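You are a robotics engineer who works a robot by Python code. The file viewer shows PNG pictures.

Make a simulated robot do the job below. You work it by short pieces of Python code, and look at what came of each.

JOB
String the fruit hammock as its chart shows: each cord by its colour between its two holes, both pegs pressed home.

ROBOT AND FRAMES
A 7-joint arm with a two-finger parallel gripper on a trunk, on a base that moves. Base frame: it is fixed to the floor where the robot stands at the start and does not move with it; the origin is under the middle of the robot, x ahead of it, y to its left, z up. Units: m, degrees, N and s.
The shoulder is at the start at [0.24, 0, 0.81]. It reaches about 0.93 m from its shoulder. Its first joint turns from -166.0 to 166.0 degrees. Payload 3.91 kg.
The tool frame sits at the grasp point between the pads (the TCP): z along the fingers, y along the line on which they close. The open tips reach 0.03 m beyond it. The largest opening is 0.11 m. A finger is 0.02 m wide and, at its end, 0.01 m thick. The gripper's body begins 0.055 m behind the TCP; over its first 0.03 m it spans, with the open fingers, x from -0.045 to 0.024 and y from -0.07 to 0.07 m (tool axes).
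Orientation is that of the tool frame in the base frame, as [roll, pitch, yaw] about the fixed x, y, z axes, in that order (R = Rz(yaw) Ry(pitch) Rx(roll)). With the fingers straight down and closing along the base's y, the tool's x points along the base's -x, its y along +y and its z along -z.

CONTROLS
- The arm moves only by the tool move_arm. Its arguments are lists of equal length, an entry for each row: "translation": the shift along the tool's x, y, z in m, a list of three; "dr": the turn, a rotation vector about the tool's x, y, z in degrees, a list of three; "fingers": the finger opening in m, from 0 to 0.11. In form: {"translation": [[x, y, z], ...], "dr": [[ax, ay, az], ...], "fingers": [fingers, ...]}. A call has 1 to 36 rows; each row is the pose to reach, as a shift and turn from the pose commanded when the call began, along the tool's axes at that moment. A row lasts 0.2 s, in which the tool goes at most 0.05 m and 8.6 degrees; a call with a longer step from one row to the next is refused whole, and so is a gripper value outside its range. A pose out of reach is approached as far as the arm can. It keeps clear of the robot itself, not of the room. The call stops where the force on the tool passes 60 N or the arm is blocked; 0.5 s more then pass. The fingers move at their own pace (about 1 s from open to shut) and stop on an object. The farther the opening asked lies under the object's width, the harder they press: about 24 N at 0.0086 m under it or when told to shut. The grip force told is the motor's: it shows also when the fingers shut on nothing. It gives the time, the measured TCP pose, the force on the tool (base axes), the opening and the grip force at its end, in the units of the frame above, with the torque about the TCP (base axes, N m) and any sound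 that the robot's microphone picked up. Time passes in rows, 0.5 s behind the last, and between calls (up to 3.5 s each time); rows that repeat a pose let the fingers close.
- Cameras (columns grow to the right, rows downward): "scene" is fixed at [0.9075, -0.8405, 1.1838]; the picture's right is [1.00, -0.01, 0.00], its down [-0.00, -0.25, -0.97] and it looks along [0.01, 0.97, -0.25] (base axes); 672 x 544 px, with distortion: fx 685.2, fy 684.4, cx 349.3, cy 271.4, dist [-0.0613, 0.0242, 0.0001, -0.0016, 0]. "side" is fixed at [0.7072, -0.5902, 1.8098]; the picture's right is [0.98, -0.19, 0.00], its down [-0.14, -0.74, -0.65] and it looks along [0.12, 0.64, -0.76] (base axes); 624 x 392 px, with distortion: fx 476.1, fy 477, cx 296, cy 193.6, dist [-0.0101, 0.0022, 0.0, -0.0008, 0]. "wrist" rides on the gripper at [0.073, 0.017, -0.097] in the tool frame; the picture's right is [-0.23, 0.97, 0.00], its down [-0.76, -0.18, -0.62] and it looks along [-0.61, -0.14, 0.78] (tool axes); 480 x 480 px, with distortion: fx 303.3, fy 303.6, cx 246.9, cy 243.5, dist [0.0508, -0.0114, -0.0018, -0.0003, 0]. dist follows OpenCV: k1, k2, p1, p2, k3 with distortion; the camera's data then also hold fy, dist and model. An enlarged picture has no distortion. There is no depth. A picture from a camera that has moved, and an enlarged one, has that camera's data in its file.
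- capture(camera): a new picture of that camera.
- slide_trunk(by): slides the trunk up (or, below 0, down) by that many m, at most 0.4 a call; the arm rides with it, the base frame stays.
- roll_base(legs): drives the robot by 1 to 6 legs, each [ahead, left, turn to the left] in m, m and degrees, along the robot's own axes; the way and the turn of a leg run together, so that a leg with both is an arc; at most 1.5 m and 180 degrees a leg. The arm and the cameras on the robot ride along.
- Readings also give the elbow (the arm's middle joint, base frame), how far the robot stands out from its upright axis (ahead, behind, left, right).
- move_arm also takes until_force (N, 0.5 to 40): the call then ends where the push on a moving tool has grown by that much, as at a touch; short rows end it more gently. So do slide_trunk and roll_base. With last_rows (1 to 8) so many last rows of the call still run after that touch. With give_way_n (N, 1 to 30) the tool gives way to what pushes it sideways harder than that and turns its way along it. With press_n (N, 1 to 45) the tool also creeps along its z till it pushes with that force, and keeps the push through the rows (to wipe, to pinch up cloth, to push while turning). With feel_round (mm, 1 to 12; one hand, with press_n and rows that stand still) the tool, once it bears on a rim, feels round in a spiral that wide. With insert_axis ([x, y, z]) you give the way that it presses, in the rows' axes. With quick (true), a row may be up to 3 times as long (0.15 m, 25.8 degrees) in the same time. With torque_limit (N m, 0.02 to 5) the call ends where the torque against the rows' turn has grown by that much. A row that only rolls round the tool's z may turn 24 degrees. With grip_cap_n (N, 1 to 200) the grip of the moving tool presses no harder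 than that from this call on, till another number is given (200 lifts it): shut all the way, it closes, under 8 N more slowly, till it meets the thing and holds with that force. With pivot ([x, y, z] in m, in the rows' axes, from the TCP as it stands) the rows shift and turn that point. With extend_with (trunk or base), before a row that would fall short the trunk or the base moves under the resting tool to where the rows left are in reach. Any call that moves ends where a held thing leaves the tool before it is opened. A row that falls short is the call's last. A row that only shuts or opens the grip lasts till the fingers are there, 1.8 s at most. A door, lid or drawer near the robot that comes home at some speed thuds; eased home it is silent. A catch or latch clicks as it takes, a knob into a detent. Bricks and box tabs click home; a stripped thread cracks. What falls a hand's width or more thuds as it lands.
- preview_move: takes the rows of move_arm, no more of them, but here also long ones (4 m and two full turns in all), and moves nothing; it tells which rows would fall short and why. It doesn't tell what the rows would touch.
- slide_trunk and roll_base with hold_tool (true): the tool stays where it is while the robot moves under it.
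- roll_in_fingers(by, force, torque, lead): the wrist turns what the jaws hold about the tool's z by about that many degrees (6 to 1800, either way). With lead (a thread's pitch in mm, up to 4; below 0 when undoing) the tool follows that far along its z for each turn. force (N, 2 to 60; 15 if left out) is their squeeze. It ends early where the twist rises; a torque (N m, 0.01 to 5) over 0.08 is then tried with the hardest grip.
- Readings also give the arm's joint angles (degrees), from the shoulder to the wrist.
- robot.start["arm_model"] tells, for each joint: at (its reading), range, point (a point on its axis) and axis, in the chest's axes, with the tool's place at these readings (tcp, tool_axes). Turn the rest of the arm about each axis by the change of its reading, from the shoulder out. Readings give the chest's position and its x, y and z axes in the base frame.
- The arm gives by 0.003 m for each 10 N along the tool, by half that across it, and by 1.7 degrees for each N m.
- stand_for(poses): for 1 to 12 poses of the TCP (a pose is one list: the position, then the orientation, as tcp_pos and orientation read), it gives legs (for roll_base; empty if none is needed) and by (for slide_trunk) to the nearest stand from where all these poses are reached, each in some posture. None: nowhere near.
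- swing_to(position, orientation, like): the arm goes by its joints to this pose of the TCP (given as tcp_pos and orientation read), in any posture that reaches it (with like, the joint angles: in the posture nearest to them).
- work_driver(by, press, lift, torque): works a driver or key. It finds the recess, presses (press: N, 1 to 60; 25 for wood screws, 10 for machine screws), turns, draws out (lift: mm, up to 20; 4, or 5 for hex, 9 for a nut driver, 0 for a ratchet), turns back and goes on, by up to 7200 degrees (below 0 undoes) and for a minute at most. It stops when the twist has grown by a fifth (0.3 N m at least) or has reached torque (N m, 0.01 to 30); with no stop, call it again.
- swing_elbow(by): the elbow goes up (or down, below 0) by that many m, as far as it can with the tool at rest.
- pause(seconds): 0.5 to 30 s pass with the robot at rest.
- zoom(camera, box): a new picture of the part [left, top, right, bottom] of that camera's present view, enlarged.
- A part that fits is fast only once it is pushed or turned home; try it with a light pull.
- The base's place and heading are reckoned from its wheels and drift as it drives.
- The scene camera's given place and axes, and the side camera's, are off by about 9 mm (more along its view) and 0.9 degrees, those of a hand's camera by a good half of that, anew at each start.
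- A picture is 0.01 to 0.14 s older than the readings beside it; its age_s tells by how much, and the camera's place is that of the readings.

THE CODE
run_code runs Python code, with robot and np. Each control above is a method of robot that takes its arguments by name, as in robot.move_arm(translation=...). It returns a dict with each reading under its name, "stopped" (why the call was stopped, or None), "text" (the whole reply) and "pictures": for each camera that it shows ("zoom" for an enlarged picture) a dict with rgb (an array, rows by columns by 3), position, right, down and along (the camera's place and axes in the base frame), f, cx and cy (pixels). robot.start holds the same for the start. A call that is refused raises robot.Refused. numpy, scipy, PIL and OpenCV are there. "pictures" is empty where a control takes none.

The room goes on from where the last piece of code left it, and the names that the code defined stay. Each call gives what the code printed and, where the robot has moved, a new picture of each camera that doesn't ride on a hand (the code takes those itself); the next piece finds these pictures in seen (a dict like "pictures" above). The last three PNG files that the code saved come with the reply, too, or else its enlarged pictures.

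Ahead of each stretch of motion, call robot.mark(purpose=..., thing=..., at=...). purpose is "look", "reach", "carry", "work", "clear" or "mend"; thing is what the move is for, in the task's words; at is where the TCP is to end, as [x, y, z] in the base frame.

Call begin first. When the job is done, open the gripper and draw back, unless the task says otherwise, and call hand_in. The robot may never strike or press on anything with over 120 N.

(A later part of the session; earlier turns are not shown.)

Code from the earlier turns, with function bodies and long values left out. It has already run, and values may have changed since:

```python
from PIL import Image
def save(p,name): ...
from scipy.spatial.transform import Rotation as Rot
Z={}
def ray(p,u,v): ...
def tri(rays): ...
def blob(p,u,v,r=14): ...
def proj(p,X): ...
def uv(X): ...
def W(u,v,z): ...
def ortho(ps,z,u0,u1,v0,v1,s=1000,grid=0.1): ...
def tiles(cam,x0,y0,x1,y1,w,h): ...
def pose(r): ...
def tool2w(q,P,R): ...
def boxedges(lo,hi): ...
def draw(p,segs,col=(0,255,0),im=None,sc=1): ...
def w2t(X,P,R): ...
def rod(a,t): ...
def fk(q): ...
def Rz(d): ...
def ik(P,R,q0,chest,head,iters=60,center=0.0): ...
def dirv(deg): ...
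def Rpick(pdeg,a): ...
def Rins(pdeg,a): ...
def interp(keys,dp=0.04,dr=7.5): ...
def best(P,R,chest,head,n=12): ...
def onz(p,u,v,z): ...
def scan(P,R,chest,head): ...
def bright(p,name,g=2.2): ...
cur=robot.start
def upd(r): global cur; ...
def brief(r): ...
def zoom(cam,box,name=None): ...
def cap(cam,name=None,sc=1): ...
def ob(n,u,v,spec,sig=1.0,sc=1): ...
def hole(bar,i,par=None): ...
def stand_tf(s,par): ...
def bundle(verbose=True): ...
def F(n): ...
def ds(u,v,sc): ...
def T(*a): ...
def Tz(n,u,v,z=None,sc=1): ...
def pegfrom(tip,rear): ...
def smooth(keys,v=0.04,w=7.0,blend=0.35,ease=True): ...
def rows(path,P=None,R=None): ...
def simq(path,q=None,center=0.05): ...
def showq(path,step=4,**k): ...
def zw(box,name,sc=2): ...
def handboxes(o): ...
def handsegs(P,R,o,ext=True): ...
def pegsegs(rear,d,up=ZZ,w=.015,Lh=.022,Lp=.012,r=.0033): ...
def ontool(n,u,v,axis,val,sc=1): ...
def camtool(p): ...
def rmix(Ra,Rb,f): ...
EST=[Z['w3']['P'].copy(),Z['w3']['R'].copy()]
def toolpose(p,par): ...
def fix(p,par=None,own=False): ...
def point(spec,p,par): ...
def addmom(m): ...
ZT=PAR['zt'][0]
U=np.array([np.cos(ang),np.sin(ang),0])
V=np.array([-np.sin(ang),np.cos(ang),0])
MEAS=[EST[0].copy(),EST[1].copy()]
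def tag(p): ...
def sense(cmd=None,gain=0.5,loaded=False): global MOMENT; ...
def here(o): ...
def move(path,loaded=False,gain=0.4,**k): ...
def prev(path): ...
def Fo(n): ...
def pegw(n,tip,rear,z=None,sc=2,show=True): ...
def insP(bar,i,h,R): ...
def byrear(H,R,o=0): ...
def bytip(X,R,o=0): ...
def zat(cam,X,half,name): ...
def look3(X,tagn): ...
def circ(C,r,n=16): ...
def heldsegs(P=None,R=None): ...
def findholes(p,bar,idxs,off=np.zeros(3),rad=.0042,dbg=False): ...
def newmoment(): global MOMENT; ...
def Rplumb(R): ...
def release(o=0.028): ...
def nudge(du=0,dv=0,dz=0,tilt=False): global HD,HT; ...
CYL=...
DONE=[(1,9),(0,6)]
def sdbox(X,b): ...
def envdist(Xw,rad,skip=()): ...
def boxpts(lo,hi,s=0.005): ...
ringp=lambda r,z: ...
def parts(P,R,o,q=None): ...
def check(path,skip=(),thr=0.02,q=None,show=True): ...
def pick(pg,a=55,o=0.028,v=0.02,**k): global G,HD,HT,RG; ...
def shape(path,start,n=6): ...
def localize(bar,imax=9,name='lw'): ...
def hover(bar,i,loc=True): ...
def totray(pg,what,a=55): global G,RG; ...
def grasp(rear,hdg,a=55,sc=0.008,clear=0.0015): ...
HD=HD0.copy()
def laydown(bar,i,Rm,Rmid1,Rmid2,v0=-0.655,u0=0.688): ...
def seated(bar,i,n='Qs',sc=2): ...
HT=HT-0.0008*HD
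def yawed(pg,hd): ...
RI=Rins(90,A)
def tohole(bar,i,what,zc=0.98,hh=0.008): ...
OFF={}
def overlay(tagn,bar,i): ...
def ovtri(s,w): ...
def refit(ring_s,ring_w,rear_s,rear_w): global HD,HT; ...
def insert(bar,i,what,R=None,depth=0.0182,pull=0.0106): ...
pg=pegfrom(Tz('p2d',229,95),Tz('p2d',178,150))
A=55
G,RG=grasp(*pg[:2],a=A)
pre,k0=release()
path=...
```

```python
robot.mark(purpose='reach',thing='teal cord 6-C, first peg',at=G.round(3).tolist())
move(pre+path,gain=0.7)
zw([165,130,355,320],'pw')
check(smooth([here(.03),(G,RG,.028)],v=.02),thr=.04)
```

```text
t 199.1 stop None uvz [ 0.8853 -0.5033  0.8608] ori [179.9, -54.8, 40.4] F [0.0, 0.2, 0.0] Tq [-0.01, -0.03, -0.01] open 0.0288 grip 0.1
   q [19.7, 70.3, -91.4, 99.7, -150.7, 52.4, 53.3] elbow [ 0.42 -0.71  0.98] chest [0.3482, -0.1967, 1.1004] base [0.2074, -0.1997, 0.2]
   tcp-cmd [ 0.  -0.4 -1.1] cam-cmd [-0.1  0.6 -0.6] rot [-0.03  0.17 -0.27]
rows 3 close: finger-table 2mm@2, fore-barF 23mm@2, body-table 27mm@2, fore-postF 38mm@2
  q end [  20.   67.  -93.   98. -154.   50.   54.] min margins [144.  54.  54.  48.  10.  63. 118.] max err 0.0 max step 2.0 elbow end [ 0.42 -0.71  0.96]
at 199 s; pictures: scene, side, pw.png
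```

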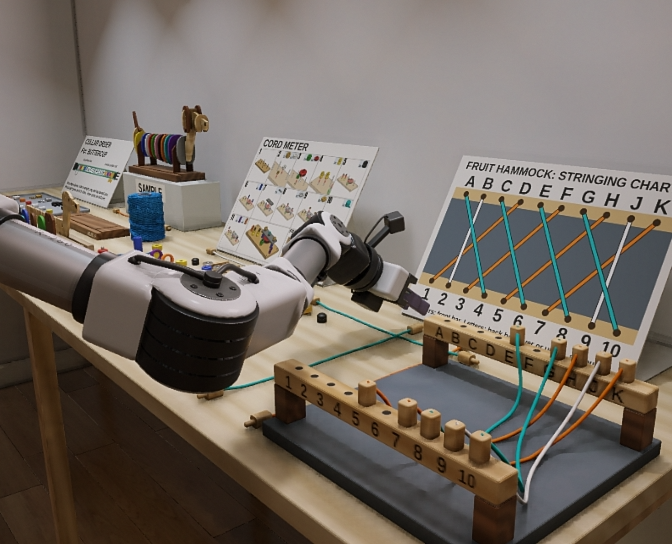

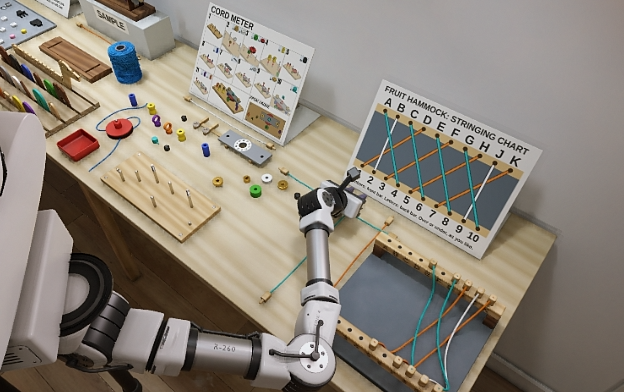

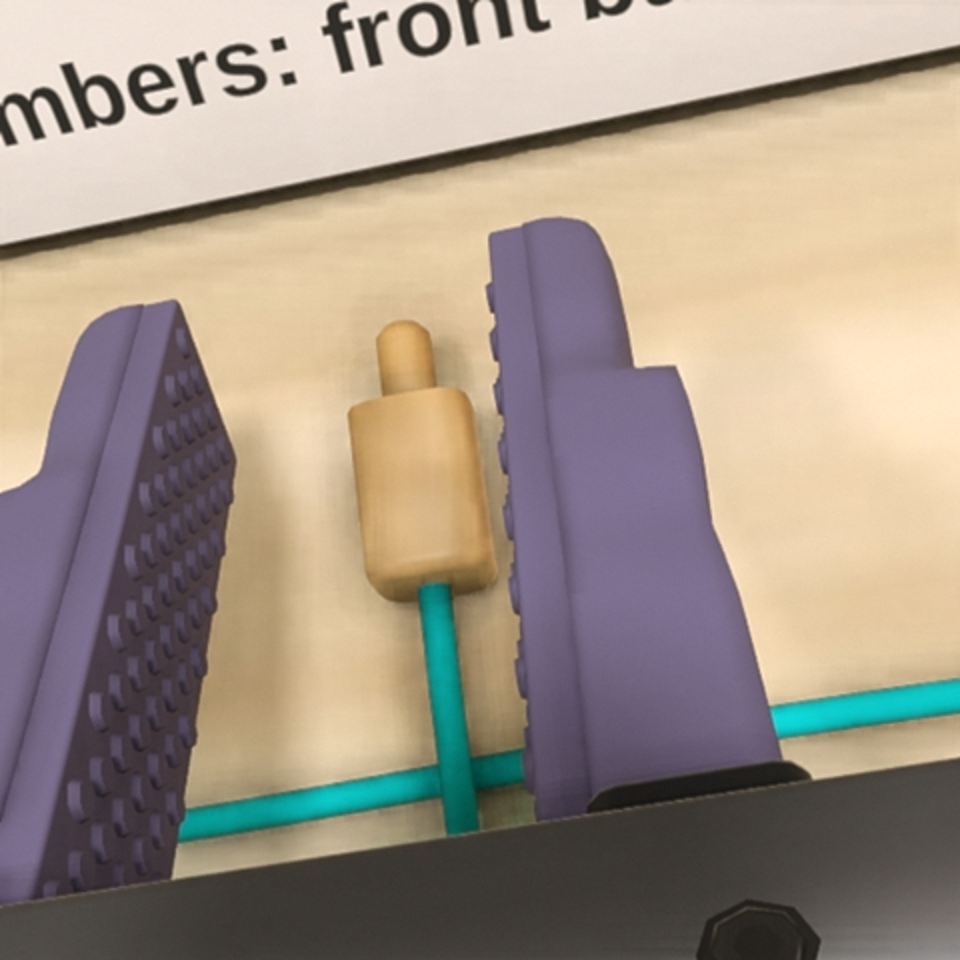

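```python
pg=pegw('pw',(403,321),(435,586))
pick(pg,a=A);RI=Rins(90,A)
assert 0.0125<cur['opening']<0.0155
H=hole(1,2)
k=[here(0),(EST[0]+[0,0,.075]-.01*U,Rpick(5,52),0),byrear(W(.80,-.57,.985),Rpick(35,30)),byrear(W(.765,-.69,1.0),Rpick(70,-5)),byrear(W(.785,-.74,.985),Rpick(87,-28)),bytip(H+[0,0,.035],RI),bytip(H+[0,0,.008],RI)]
path=smooth(k,v=0.03,w=7.8);check(path)
robot.mark(purpose='carry',thing='teal cord 6-C, peg for C',at=bytip(H-[0,0,.012],RI)[0].round(3).tolist())
move(path);hover(1,2)
```

```text
peg [ 0.8956 -0.5025  0.8076] [-0.3638  0.0347]
t 201.0 stop None uvz [ 0.8847 -0.5035  0.827 ] ori [179.8, -54.8, 39.6] F [0.6, -0.3, 0.6] Tq [-0.04, 0.02, -0.01] open 0.014 grip 24.3
   q [19.6, 67.1, -93.3, 97.8, -155.1, 50.8, 54.8] elbow [ 0.41 -0.71  0.96] chest [0.3482, -0.1967, 1.1007] base [0.2074, -0.1997, 0.2]
   >> mean force: [-0.09, 0.01, 0.15]
   tcp-cmd [-0.  -1.1  0. ] cam-cmd [-0.7  0.5 -0. ] rot [-0.1   0.18  0.1 ]
HT [0.0101 0.0003 0.0483]
rows 22 close: finger-table 16mm@0
  q end [  11.  102. -105.   78. -106.   94.  -64.] min margins [136.  17.  42.  44.  12.  18. 104.] max err 0.0 max step 14.0 elbow end [ 0.47 -0.69  1.17]
t 205.9 stop None uvz [ 0.8055 -0.6946  0.9376] ori [-180.0, 34.8, 129.9] F [-0.6, 0.3, -0.5] Tq [0.04, 0.0, -0.01] open 0.014 grip 23.9
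   q [10.8, 103.8, -106.7, 78.1, -104.3, 92.1, -63.5] elbow [ 0.47 -0.69  1.18] chest [0.3483, -0.1967, 1.1003] base [0.2074, -0.1997, 0.2]
   tcp-cmd [-0.3  0.7 -1.1] cam-cmd [ 0.  -0.1 -1.6] rot [ 0.14 -0.01  0.16]
   holes [0, 1, 2] shift mm [ 0.65  0.05 -0.39] res [ 0.1  0.1 -0.4 -0.2  0.3  0.1  0.3  0.3 -0.3]
tip-hole mm [0.62 0.23 7.05] axis [ 0.     0.001 -1.   ]
at 206 s; pictures: scene, side, hw.png, Qd.png, ov.png
```

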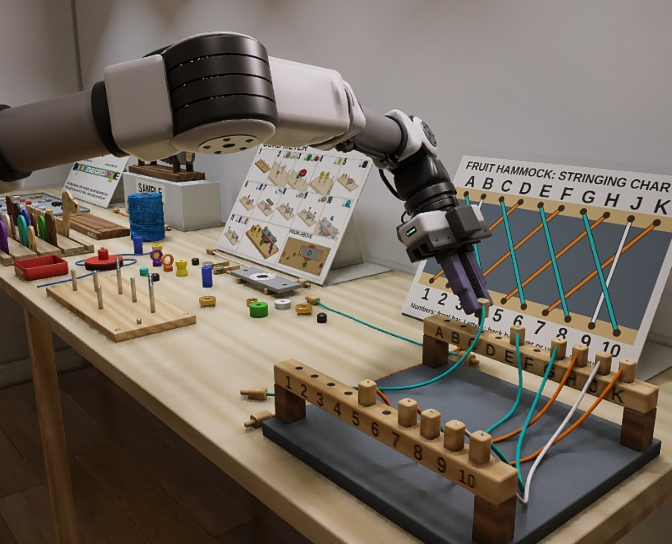

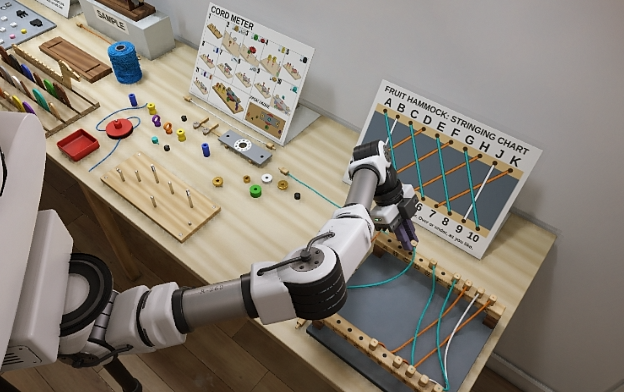

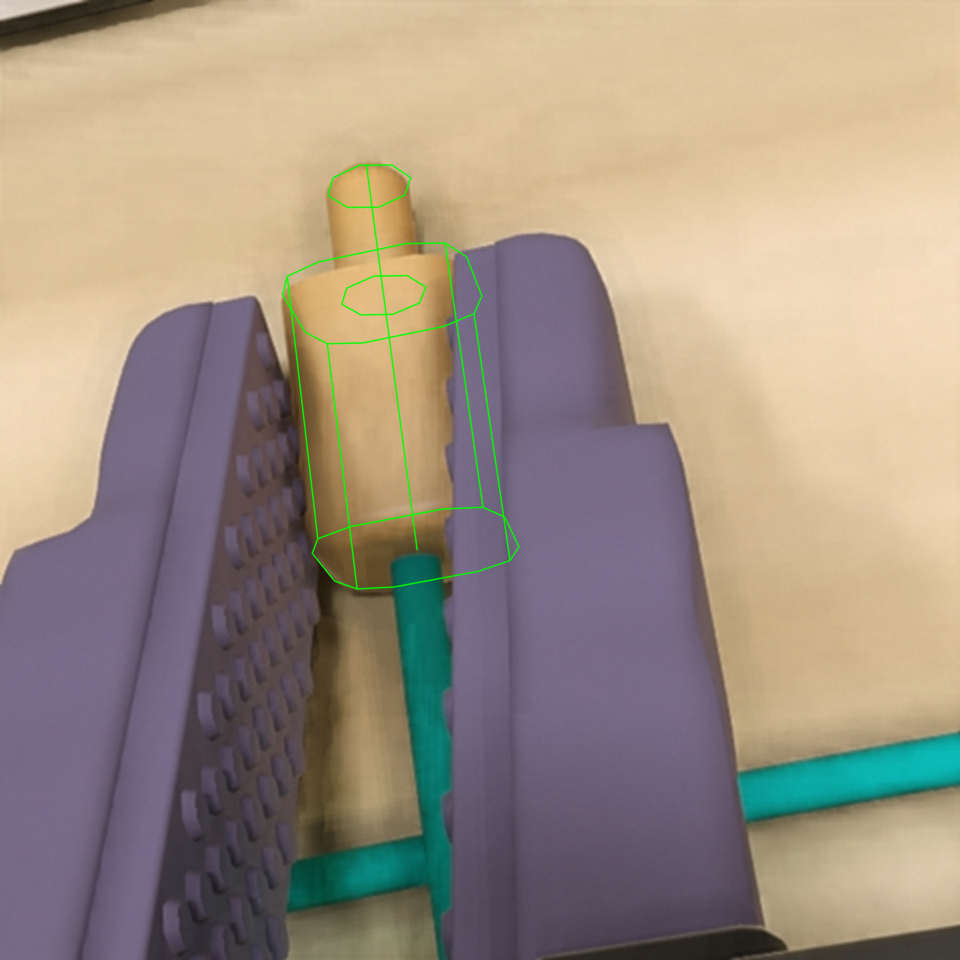

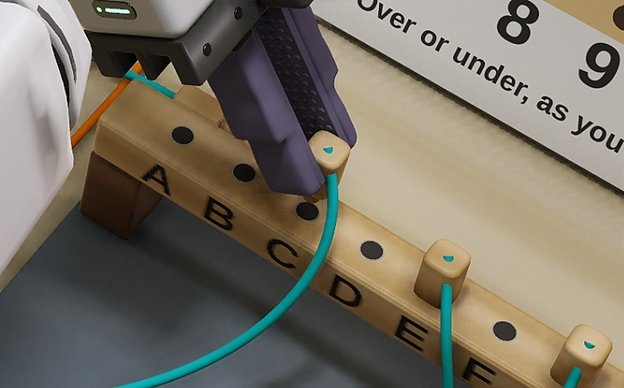

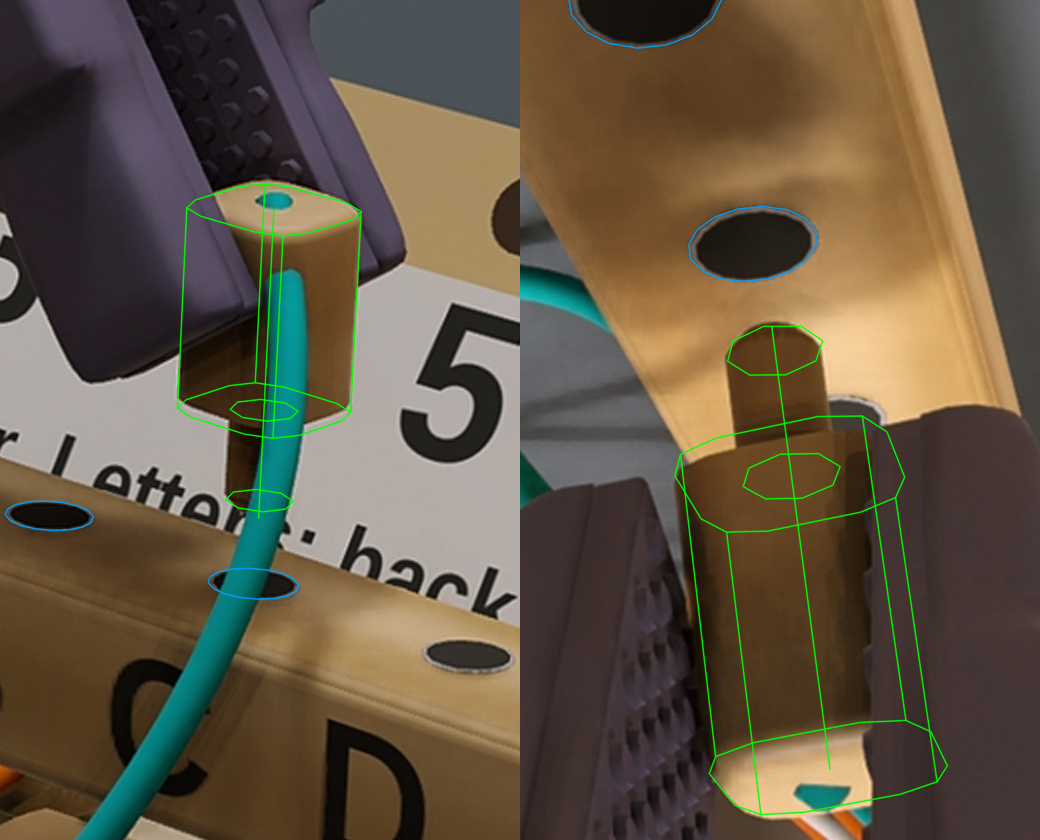

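```python
nudge(0.1,0.15,0.6)
r=insert(1,2,'teal cord 6-C, peg into C')
a=zoom('scene',[215,365,315,440],'fs')
```

```text
rows 1 close: finger-barB 1mm@0
  q end [  11.  102. -107.   78. -106.   92.  -62.] min margins [153.  22.  40.  69.  58.  23. 110.] max err 0.0 max step 0 elbow end [ 0.47 -0.69  1.16]
t 208.4 stop None uvz [ 0.8042 -0.6956  0.9169] ori [-180.0, 34.8, 129.9] F [-0.7, -0.3, -7.7] Tq [0.06, 0.1, 0.02] open 0.014 grip 24.2
   q [10.7, 102.4, -107.9, 78.3, -105.2, 90.9, -62.4] elbow [ 0.47 -0.69  1.17] chest [0.3487, -0.1966, 1.1] base [0.2074, -0.1997, 0.2]
    heard snap
   >> mean force: [-0.13, -0.07, -5.67] | heard: snap
   tcp-cmd [-1.5 -0.1 -2.6] cam-cmd [-0.  -0.4 -3.8] rot [ 0.26 -0.04  0.11]
tip-hole mm [ -0.73  -0.04 -13.88] F [-0.1  0.  -5.7]
at 208 s; pictures: scene, side, Qs.png, fs.png
```

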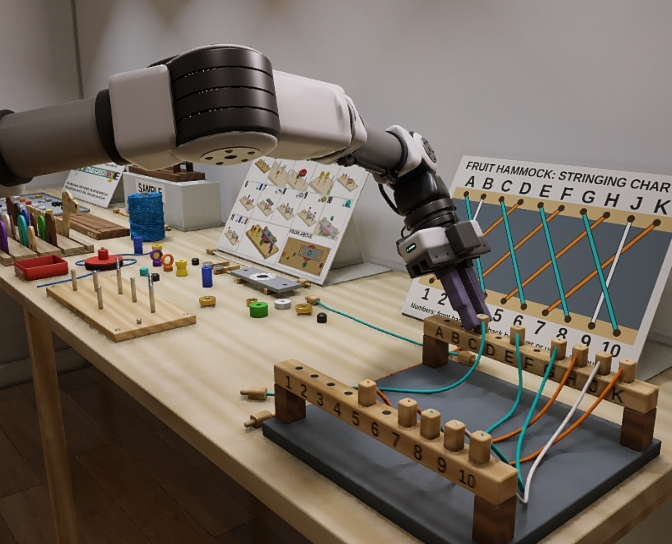

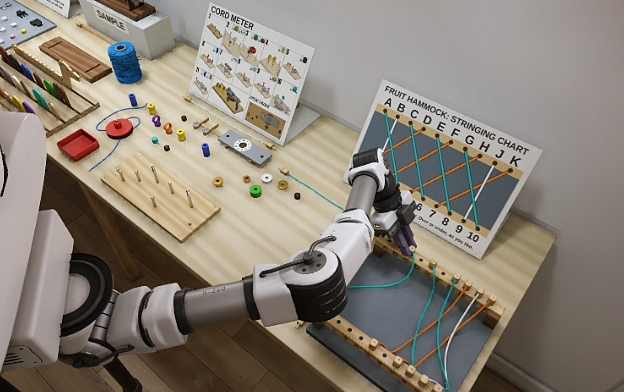

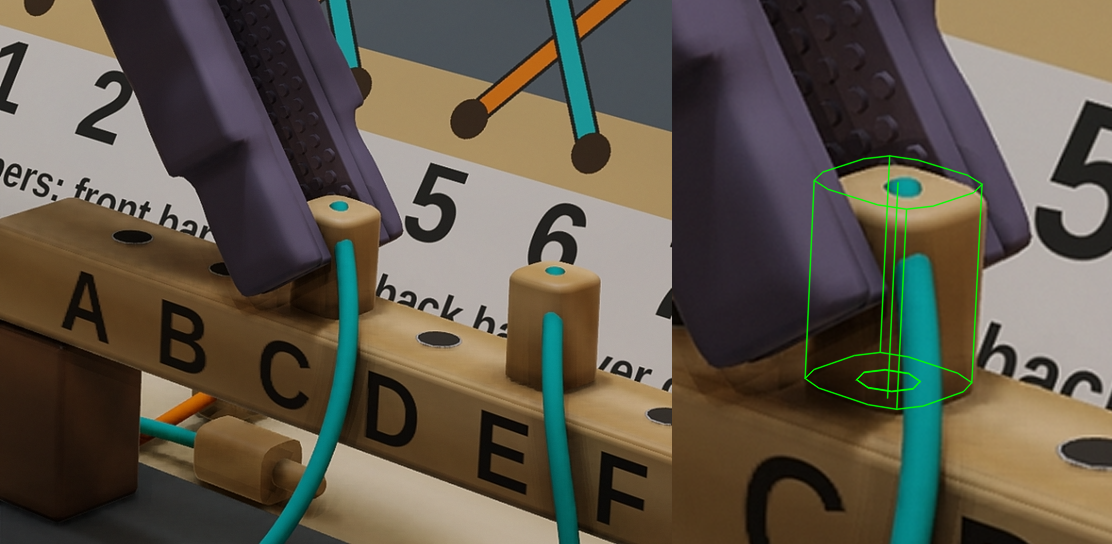

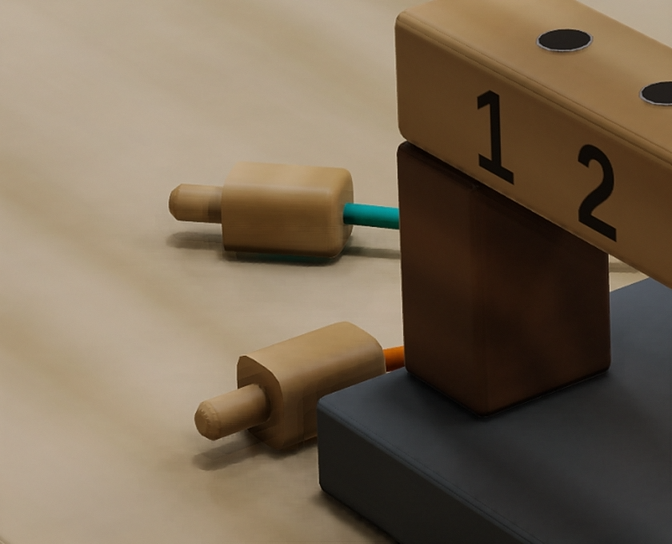

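```python
pg=pegfrom(Tz('fs',169,202),Tz('fs',346,213));print(uv(pg[0]),pg[1:])
def reach(pg,a,mid,sc=0.008,o=0.032,hh=0.035,run=None,thr=.03):
    global G,RG
    G,RG=grasp(*pg[:2],a=a,sc=sc);pre,k0=release()
    path=smooth([k0,(EST[0]+[0,0,.06]+.005*V,EST[1],.028)]+[(P,R,o) for P,R in mid]+[(G+[0,0,.11],RG,o),(G+[0,0,hh],RG,o)],v=0.042,w=7.8)
    check(path+[(G,RG,.028)],thr=thr)
    if run:
        robot.mark(purpose='reach',thing=run,at=G.round(3).tolist())
        move(pre+path,gain=0.7);zw([165,130,355,320],'pw')
        check(smooth([here(.03),(G,RG,.028)],v=.02),thr=.035)
    else: prev(pre+path+[(G,RG,.028)])
A=55
reach(pg,A,[(W(.70,-.61,1.0),Rpick(110,5))])
```

```text
[ 0.59250447 -0.54971886  0.80752143] (np.float64(131.29531034635696), np.float64(0.03460532863041317))
rows 19 close: finger-table 2mm@18, body-barF 5mm@18, finger-peg1_3 7mm@0, body-postF 7mm@18, body-tray 9mm@18, finger-barB 23mm@0, body-table 27mm@18, finger-barF 29mm@17
  q end [  31.   82. -104.   87.  -48.   99. -115.] min margins [131.  18.  41.  52.  59.  11.  57.] max err 0.0 max step 5.0 elbow end [ 0.37 -0.76  1.04]
22 every row is in reach
at 208 s; pictures: scene, side
```

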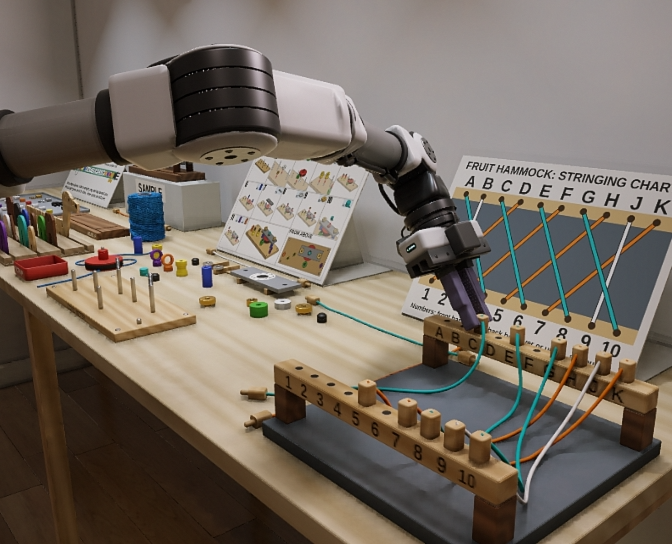

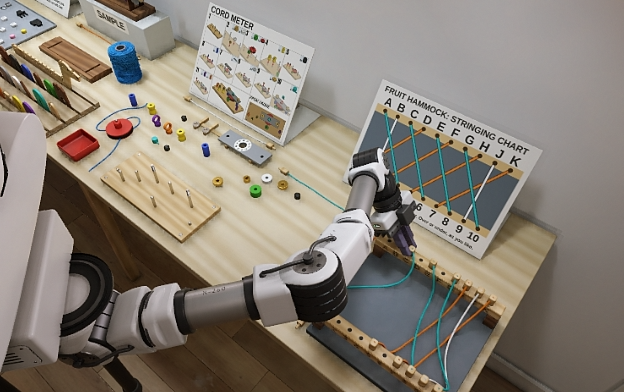

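```python
reach(yawed(pg,pg[1]+2),A,[(W(.70,-.61,1.0),Rpick(110,5))],run='teal cord 6-C, second peg')
a=zoom('side',[255,255,375,345],'fd')
```

```text
rows 19 close: finger-table 2mm@18, finger-peg1_3 7mm@0, body-barF 7mm@18, body-tray 9mm@18, body-postF 10mm@18, finger-barB 23mm@0, body-table 27mm@18
  q end [  30.   82. -105.   86.  -48.  100. -117.] min margins [132.  18.  41.  52.  59.  10.  55.] max err 0.0 max step 5.0 elbow end [ 0.38 -0.76  1.04]
t 214.4 stop None uvz [ 0.5997 -0.5576  0.8603] ori [180.0, -54.7, 172.9] F [-0.1, 0.3, -0.1] Tq [0.01, -0.01, 0.0] open 0.0316 grip 0.0
   q [30.8, 83.5, -101.1, 88.6, -46.6, 102.3, -113.4] elbow [ 0.37 -0.76  1.05] chest [0.3483, -0.1967, 1.1031] base [0.2074, -0.1997, 0.2]
   tcp-cmd [-0.5 -0.2 -1.6] cam-cmd [ 0.   0.2 -0.4] rot [-0.16 -0.17 -0.16]
rows 3 close: finger-table 2mm@2, body-barF 7mm@1, body-tray 9mm@2, body-postF 10mm@2, body-table 27mm@2, finger-tray 32mm@2, finger-barF 32mm@0, finger-postF 35mm@0
  q end [  29.   82. -105.   86.  -48.  100. -117.] min margins [134.  41.  42.  59. 116.  14.  55.] max err 0.0 max step 2.0 elbow end [ 0.38 -0.76  1.04]
at 214 s; pictures: scene, side, pw.png, fd.png
```

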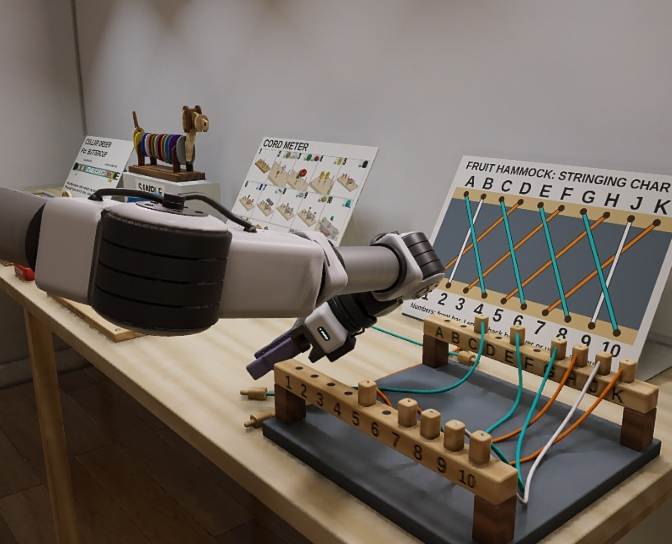

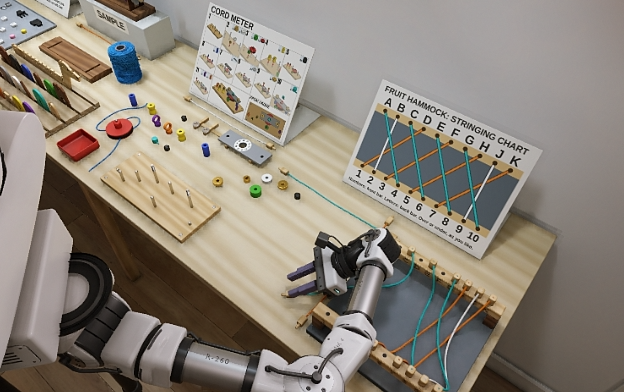

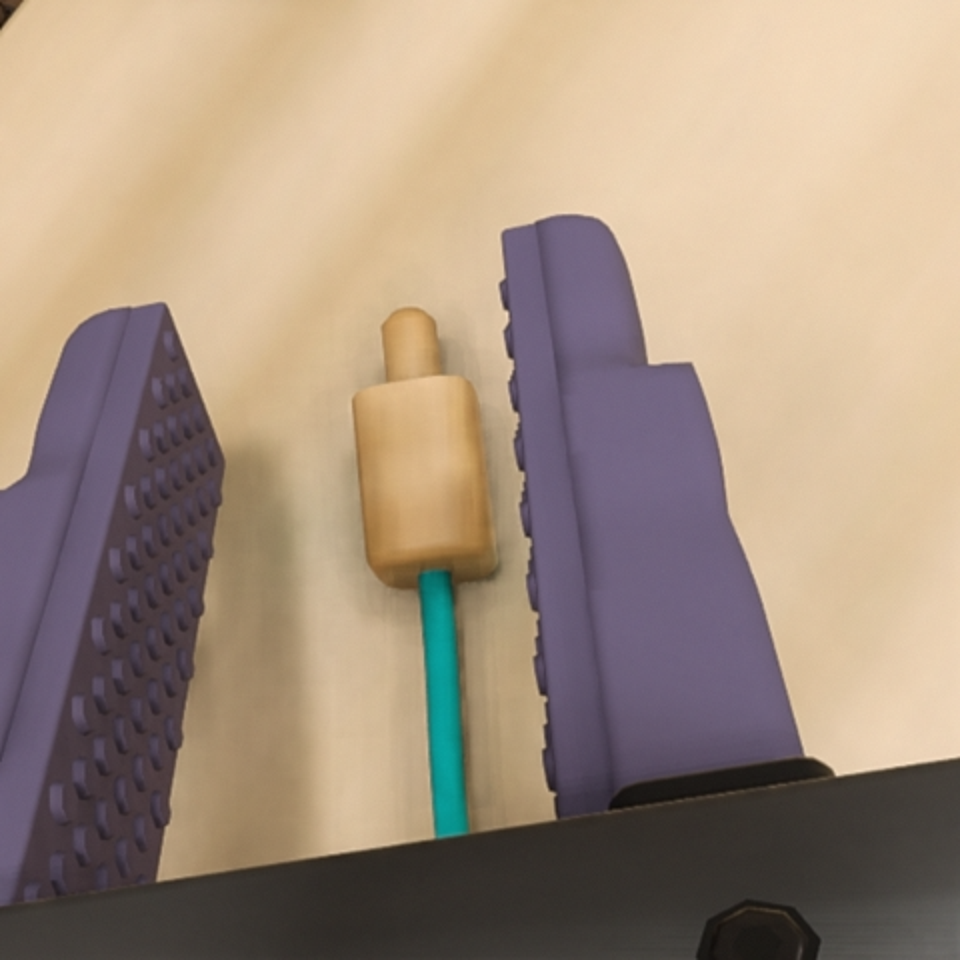

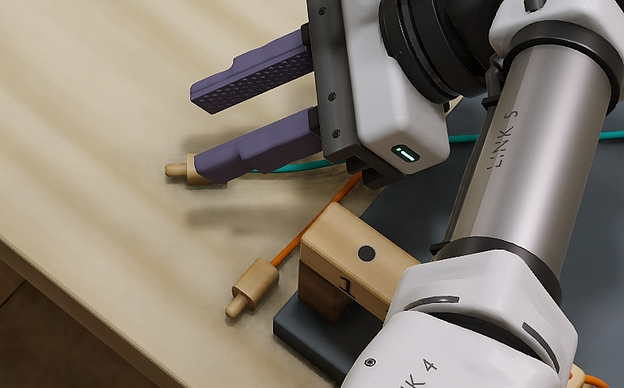

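```python
pg=pegw('pw',(407,308),(435,572))
G,RG=grasp(*yawed(pg,pg[1]+2),a=A);check(smooth([here(.03),(G,RG,.028)],v=.01),thr=.015)
pick(yawed(pg,pg[1]+2),a=A,v=0.014);RI=Rins(90,A)
```

```text
peg [ 0.5918 -0.5487  0.8076] [1.312898e+02 3.470000e-02]
rows 5 close: finger-table 2mm@4, body-barF 7mm@1, body-tray 9mm@4, body-postF 10mm@3
  q end [  29.   82. -105.   86.  -48.  100. -117.] min margins [134.  40.  42.  59. 116.  13.  55.] max err 0.0 max step 1.0 elbow end [ 0.38 -0.76  1.05]
t 216.3 stop None uvz [ 0.5984 -0.5569  0.8273] ori [180.0, -54.7, 172.9] F [0.4, -0.3, -0.1] Tq [0.01, -0.01, 0.02] open 0.0141 grip 23.9
   q [30.2, 80.6, -103.1, 86.7, -49.6, 101.1, -115.4] elbow [ 0.37 -0.76  1.03] chest [0.3483, -0.1967, 1.1031] base [0.2074, -0.1997, 0.2]
   >> mean force: [-0.35, -0.06, -0.23]
   tcp-cmd [-1.1 -0.6  0.3] cam-cmd [-0.1 -1.2  0.2] rot [-0.18 -0.19 -0.1 ]
HT [0.0101 0.0003 0.0483]
at 216 s; pictures: scene, side, hw.png
```

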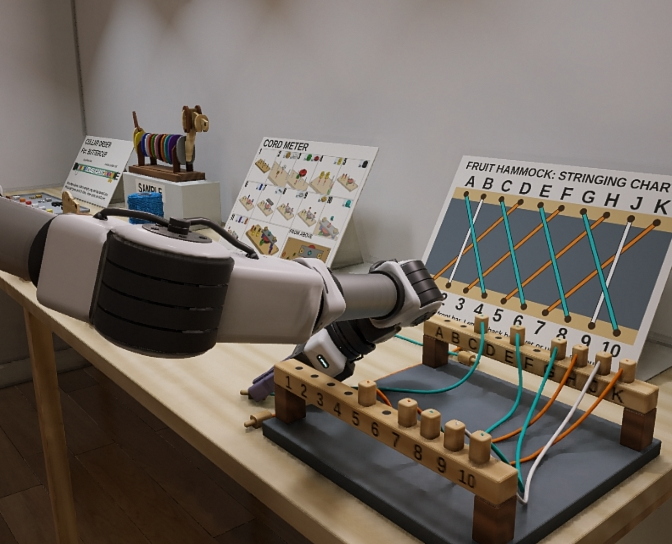

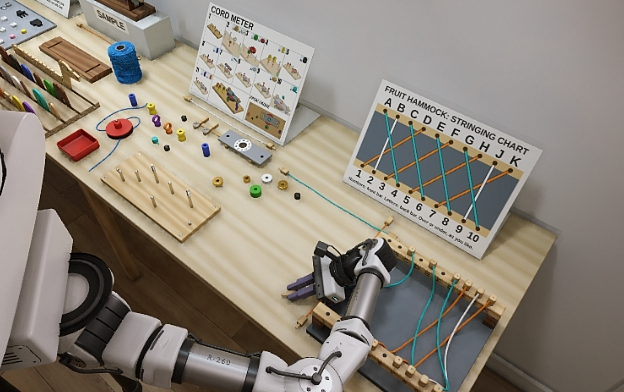

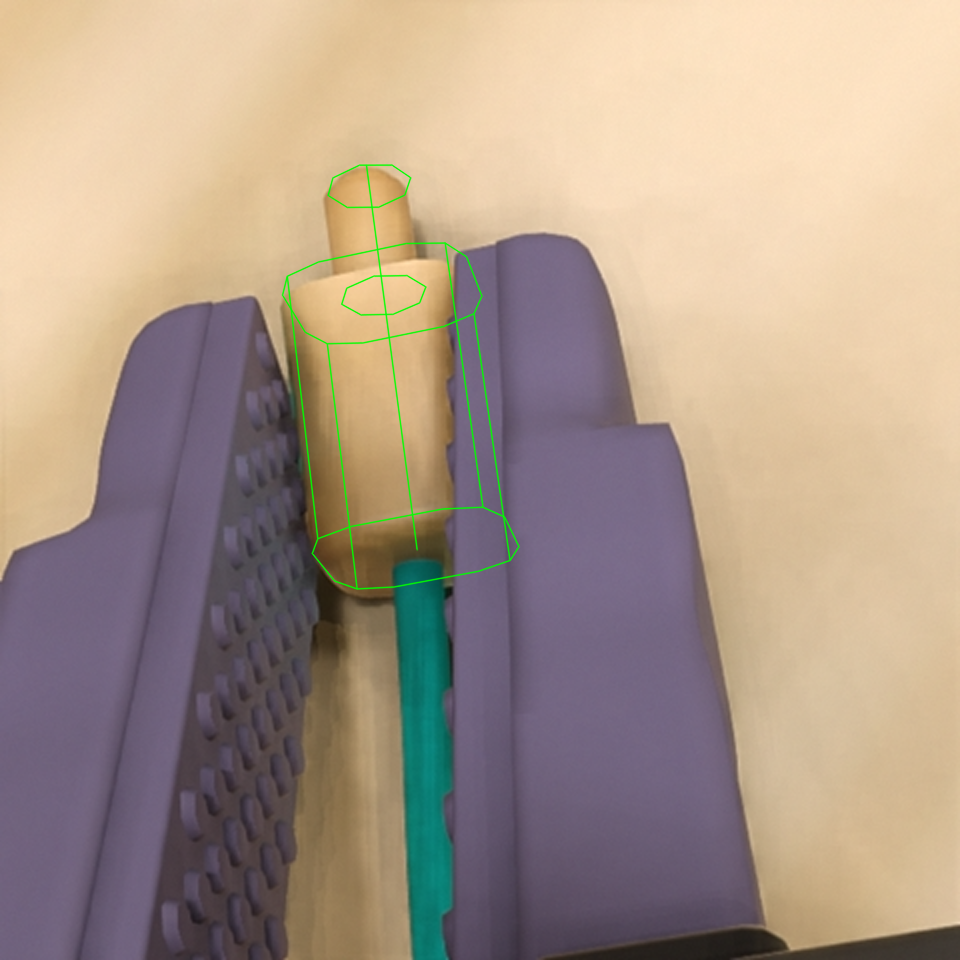

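```python
HT=HT-0.001*HD
H=hole(0,5)
k=[here(0),(EST[0]+[0,0,.10]+.025*U,Rpick(128,50),0),byrear(W(.64,-.68,.98),Rpick(108,15)),byrear(W(.63,-.79,.985),Rpick(95,-18)),bytip(H+[0,0,.05]+.004*U,RI),bytip(H+[0,0,.008],RI)]
path=smooth(k,v=0.035,w=7.8);check(path)
robot.mark(purpose='carry',thing='teal cord 6-C, peg for 6',at=bytip(H-[0,0,.012],RI)[0].round(3).tolist())
move(path);hover(0,5)
```

```text
rows 18 close: finger-peg0_5 8mm@17, body-barF 10mm@0, body-postF 15mm@0, finger-table 18mm@0, finger-peg0_7 18mm@17
  q end [  53.  105.  -98.  122. -112.   92.  -60.] min margins [111.  15.  44.  25.  52.  14.  58.] max err 0.0 max step 7.0 elbow end [ 0.24 -0.79  1.19]
t 220.3 stop None uvz [ 0.5651 -0.7796  0.9368] ori [-180.0, 35.2, 130.1] F [-0.2, -0.1, -0.3] Tq [0.02, 0.01, -0.03] open 0.014 grip 23.9
   q [52.7, 106.3, -98.8, 121.6, -111.5, 91.3, -59.7] elbow [ 0.24 -0.79  1.2 ] chest [0.3483, -0.1967, 1.1034] base [0.2074, -0.1997, 0.2]
   tcp-cmd [-1.  -0.7 -0.9] cam-cmd [-0.1  0.1 -0.3] rot [-0.19  0.02  0.34]
   holes [3] shift mm [ 1.25 -0.73  0.34] res [0.1 0.  1.  0.2 0.2]
tip-hole mm [ 1.07 -0.91  8.12] axis [-0.    -0.001 -1.   ]
at 220 s; pictures: scene, side, Qd.png, ov.png
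```

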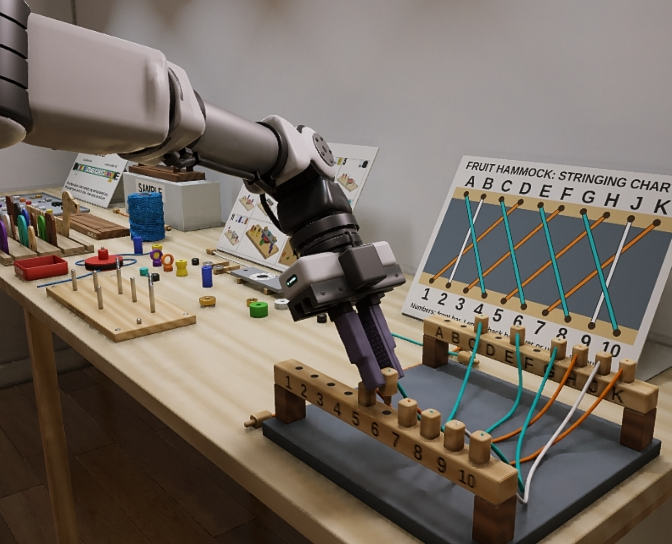

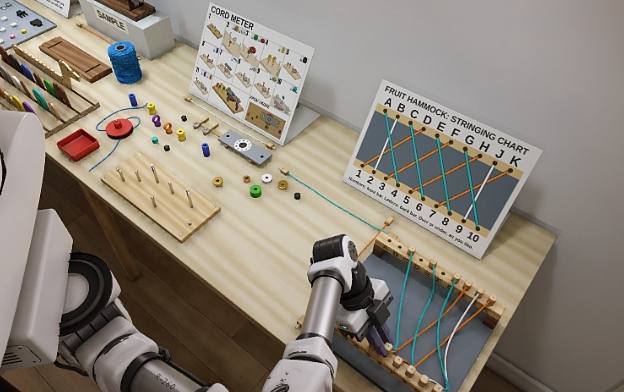

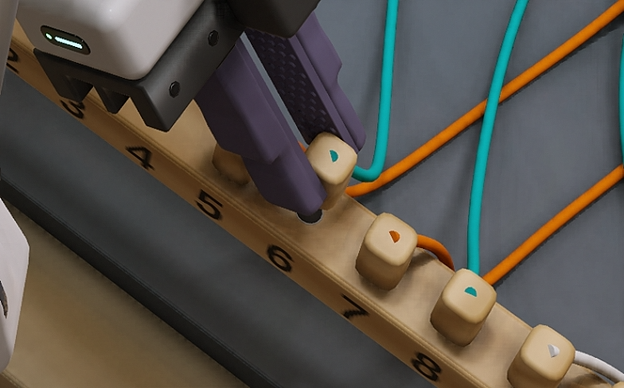

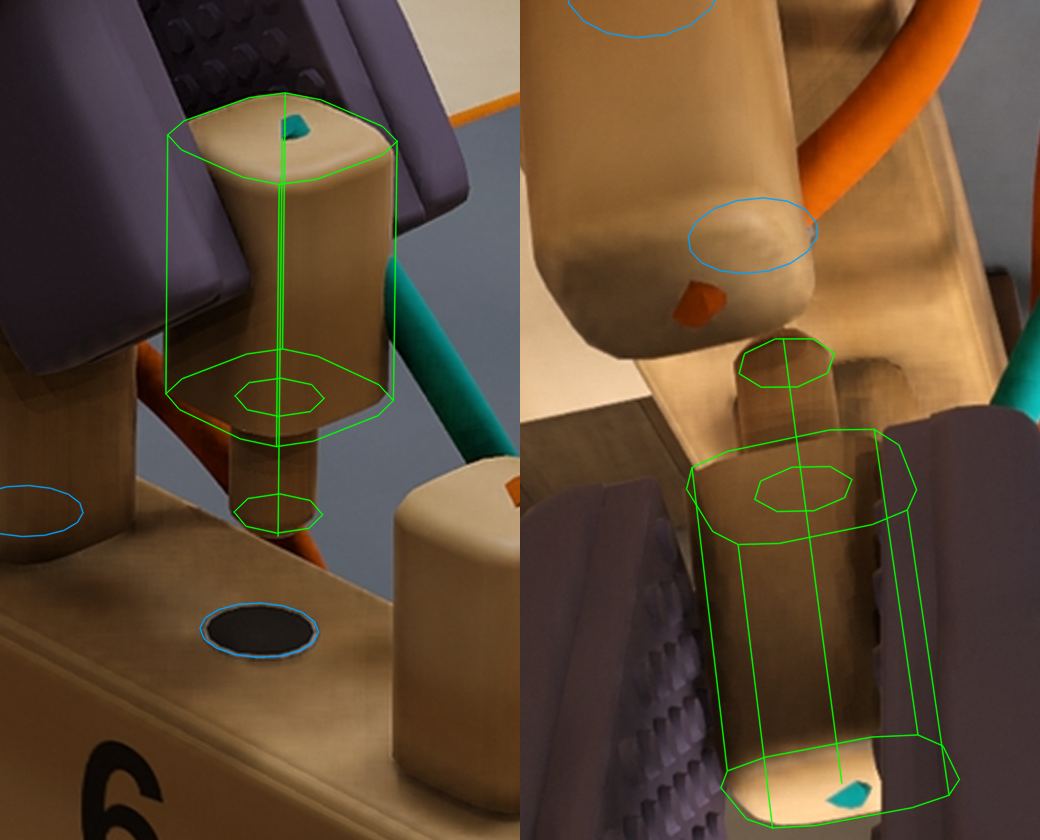

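```python
nudge(-0.15,0.45,0.2)
r=insert(0,5,'teal cord 6-C, peg into 6')
a=zoom('side',[270,152,410,245],'p2d')
```

```text
rows 1 close: finger-peg0_5 -1mm@0, finger-barF 1mm@0, finger-peg0_7 14mm@0
  q end [  52.  104. -101.  121. -114.   91.  -58.] min margins [112.  20.  46.  26.  50.  24. 114.] max err 0.0 max step 0 elbow end [ 0.24 -0.79  1.19]
t 223.0 stop None uvz [ 0.566  -0.7799  0.9158] ori [-179.9, 34.9, 130.0] F [3.1, -2.6, -4.6] Tq [0.01, -0.04, -0.03] open 0.014 grip 24.1
   q [52.0, 104.9, -101.3, 121.6, -113.4, 90.4, -58.2] elbow [ 0.24 -0.79  1.19] chest [0.3488, -0.1969, 1.1031] base [0.2075, -0.1997, 0.2]
    heard snap
   >> mean force: [1.72, -2.42, -3.86] | heard: snap
   tcp-cmd [-0.2 -0.5 -3.1] cam-cmd [-1.5  2.  -2.7] rot [0.12 0.08 0.11]
tip-hole mm [ -0.87   0.84 -13.54] F [-0.2 -3.  -3.9]
at 223 s; pictures: scene, side, Qs.png, p2d.png
```

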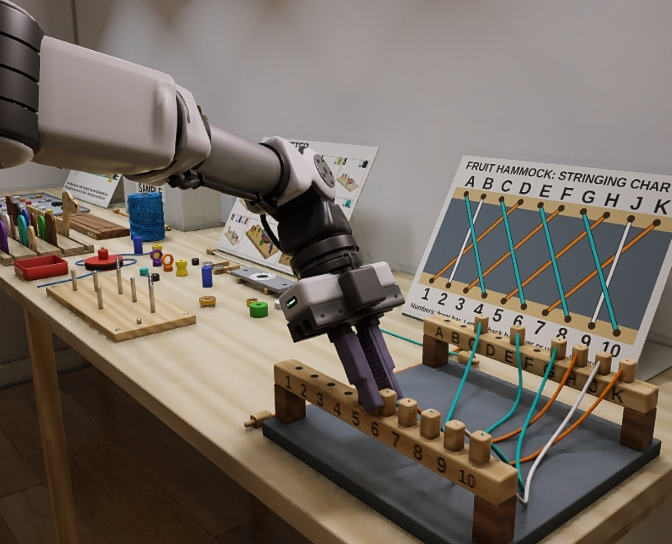

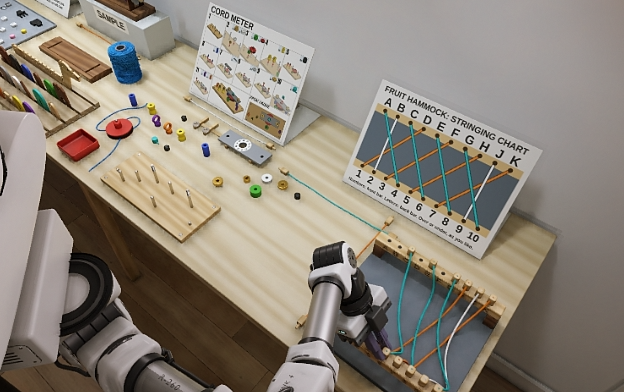

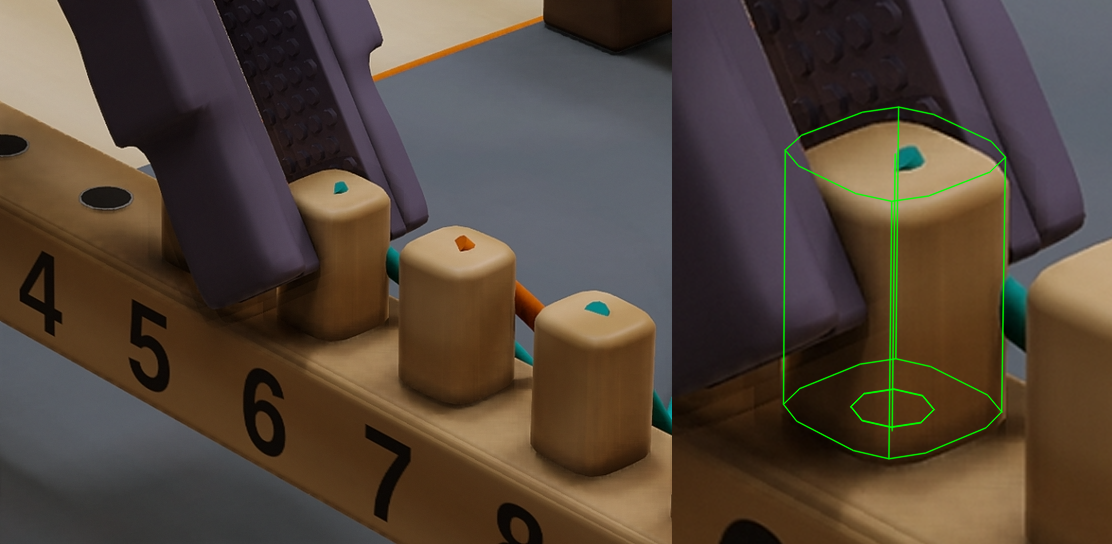

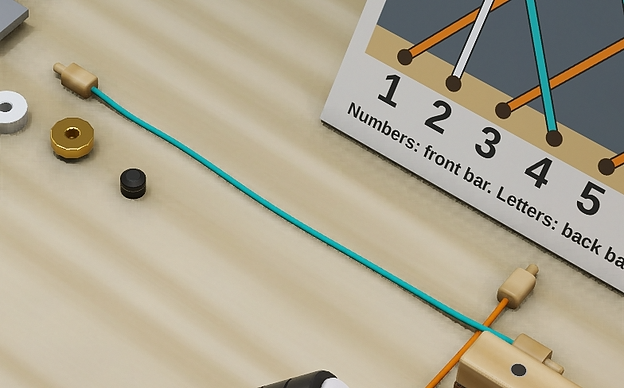

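```python
pg=pegfrom(Tz('p2d',55,67),Tz('p2d',92,88));print(uv(pg[0]),pg[1:])
CYL['knob']=(.827,-.362,.0075,.816);CYL['nut']=(.8326,-.3055,.016,.815)
A=55
reach(pg,A,[(W(.72,-.55,1.02),Rpick(90,10))])
```

```text
[ 0.8766774  -0.28630026  0.80752143] (np.float64(91.57794744139365), np.float64(0.032745687585128185))
rows 20 close: finger-table 2mm@19, finger-nut 2mm@19, finger-peg0_6 7mm@0, finger-peg0_5 10mm@0, finger-white 19mm@19, finger-peg0_7 21mm@0, finger-barF 23mm@0, body-knob 23mm@19, body-table 27mm@19
  q end [-12.  69. -77.  50. -59.  72. -82.] min margins [111.  16.  49.  25.  53.  19.  90.] max err 0.0 max step 7.0 elbow end [ 0.54 -0.56  0.98]
23 every row is in reach
at 223 s; pictures: scene, side
```

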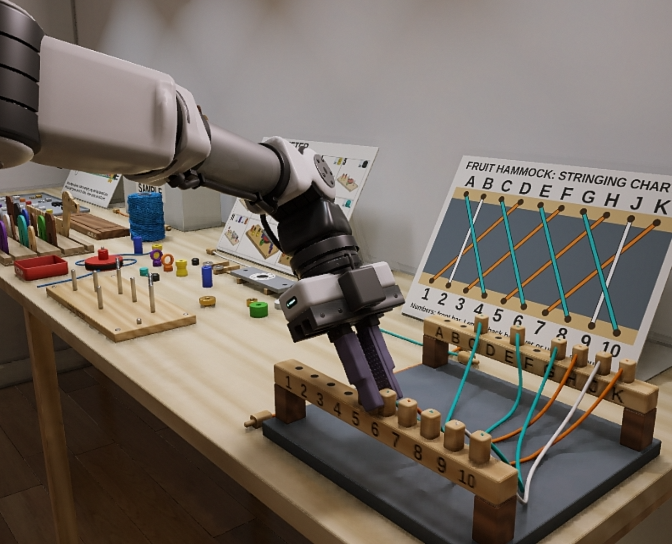

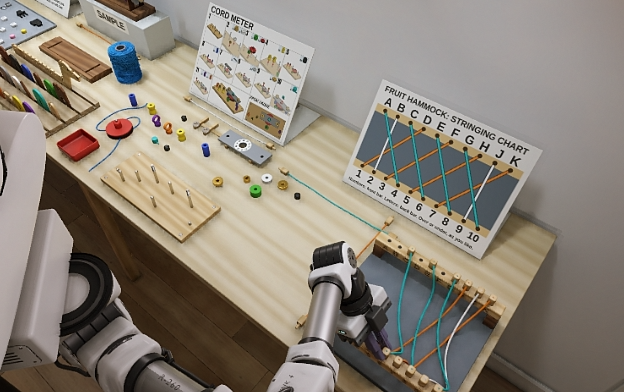

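```python
reach(pg,A,[(W(.72,-.55,1.02),Rpick(90,10))],o=0.028,run='teal cord 4-A, first peg')
```

```text
rows 20 close: finger-table 2mm@19, finger-nut 2mm@19, finger-peg0_6 7mm@0, finger-peg0_5 10mm@0, finger-white 19mm@19, finger-peg0_7 21mm@0, finger-barF 23mm@0, body-knob 23mm@19, body-table 27mm@19
  q end [-12.  69. -77.  50. -59.  72. -82.] min margins [111.  16.  49.  25.  53.  19.  90.] max err 0.0 max step 7.0 elbow end [ 0.54 -0.56  0.98]
t 228.7 stop None uvz [ 0.8757 -0.2974  0.8616] ori [179.8, -55.2, 131.6] F [-0.3, -0.6, 0.2] Tq [0.02, 0.01, 0.03] open 0.0279 grip 0.2
   q [-11.0, 70.6, -74.7, 54.0, -61.4, 73.1, -77.6] elbow [ 0.53 -0.58  0.99] chest [0.3475, -0.1961, 1.1042] base [0.2074, -0.1997, 0.2]
   tcp-cmd [-1.3 -0.3 -0.3] cam-cmd [-1.8  0.4  0.6] rot [ 0.18 -0.17  0.1 ]
rows 3 close: finger-table 2mm@2, finger-nut 2mm@2, finger-white 19mm@2, body-knob 23mm@2, body-table 27mm@2
  q end [-13.  68. -75.  50. -62.  73. -82.] min margins [151.  54.  72.  48. 102.  42.  90.] max err 0.0 max step 2.0 elbow end [ 0.53 -0.56  0.98]
at 229 s; pictures: scene, side, pw.png
```

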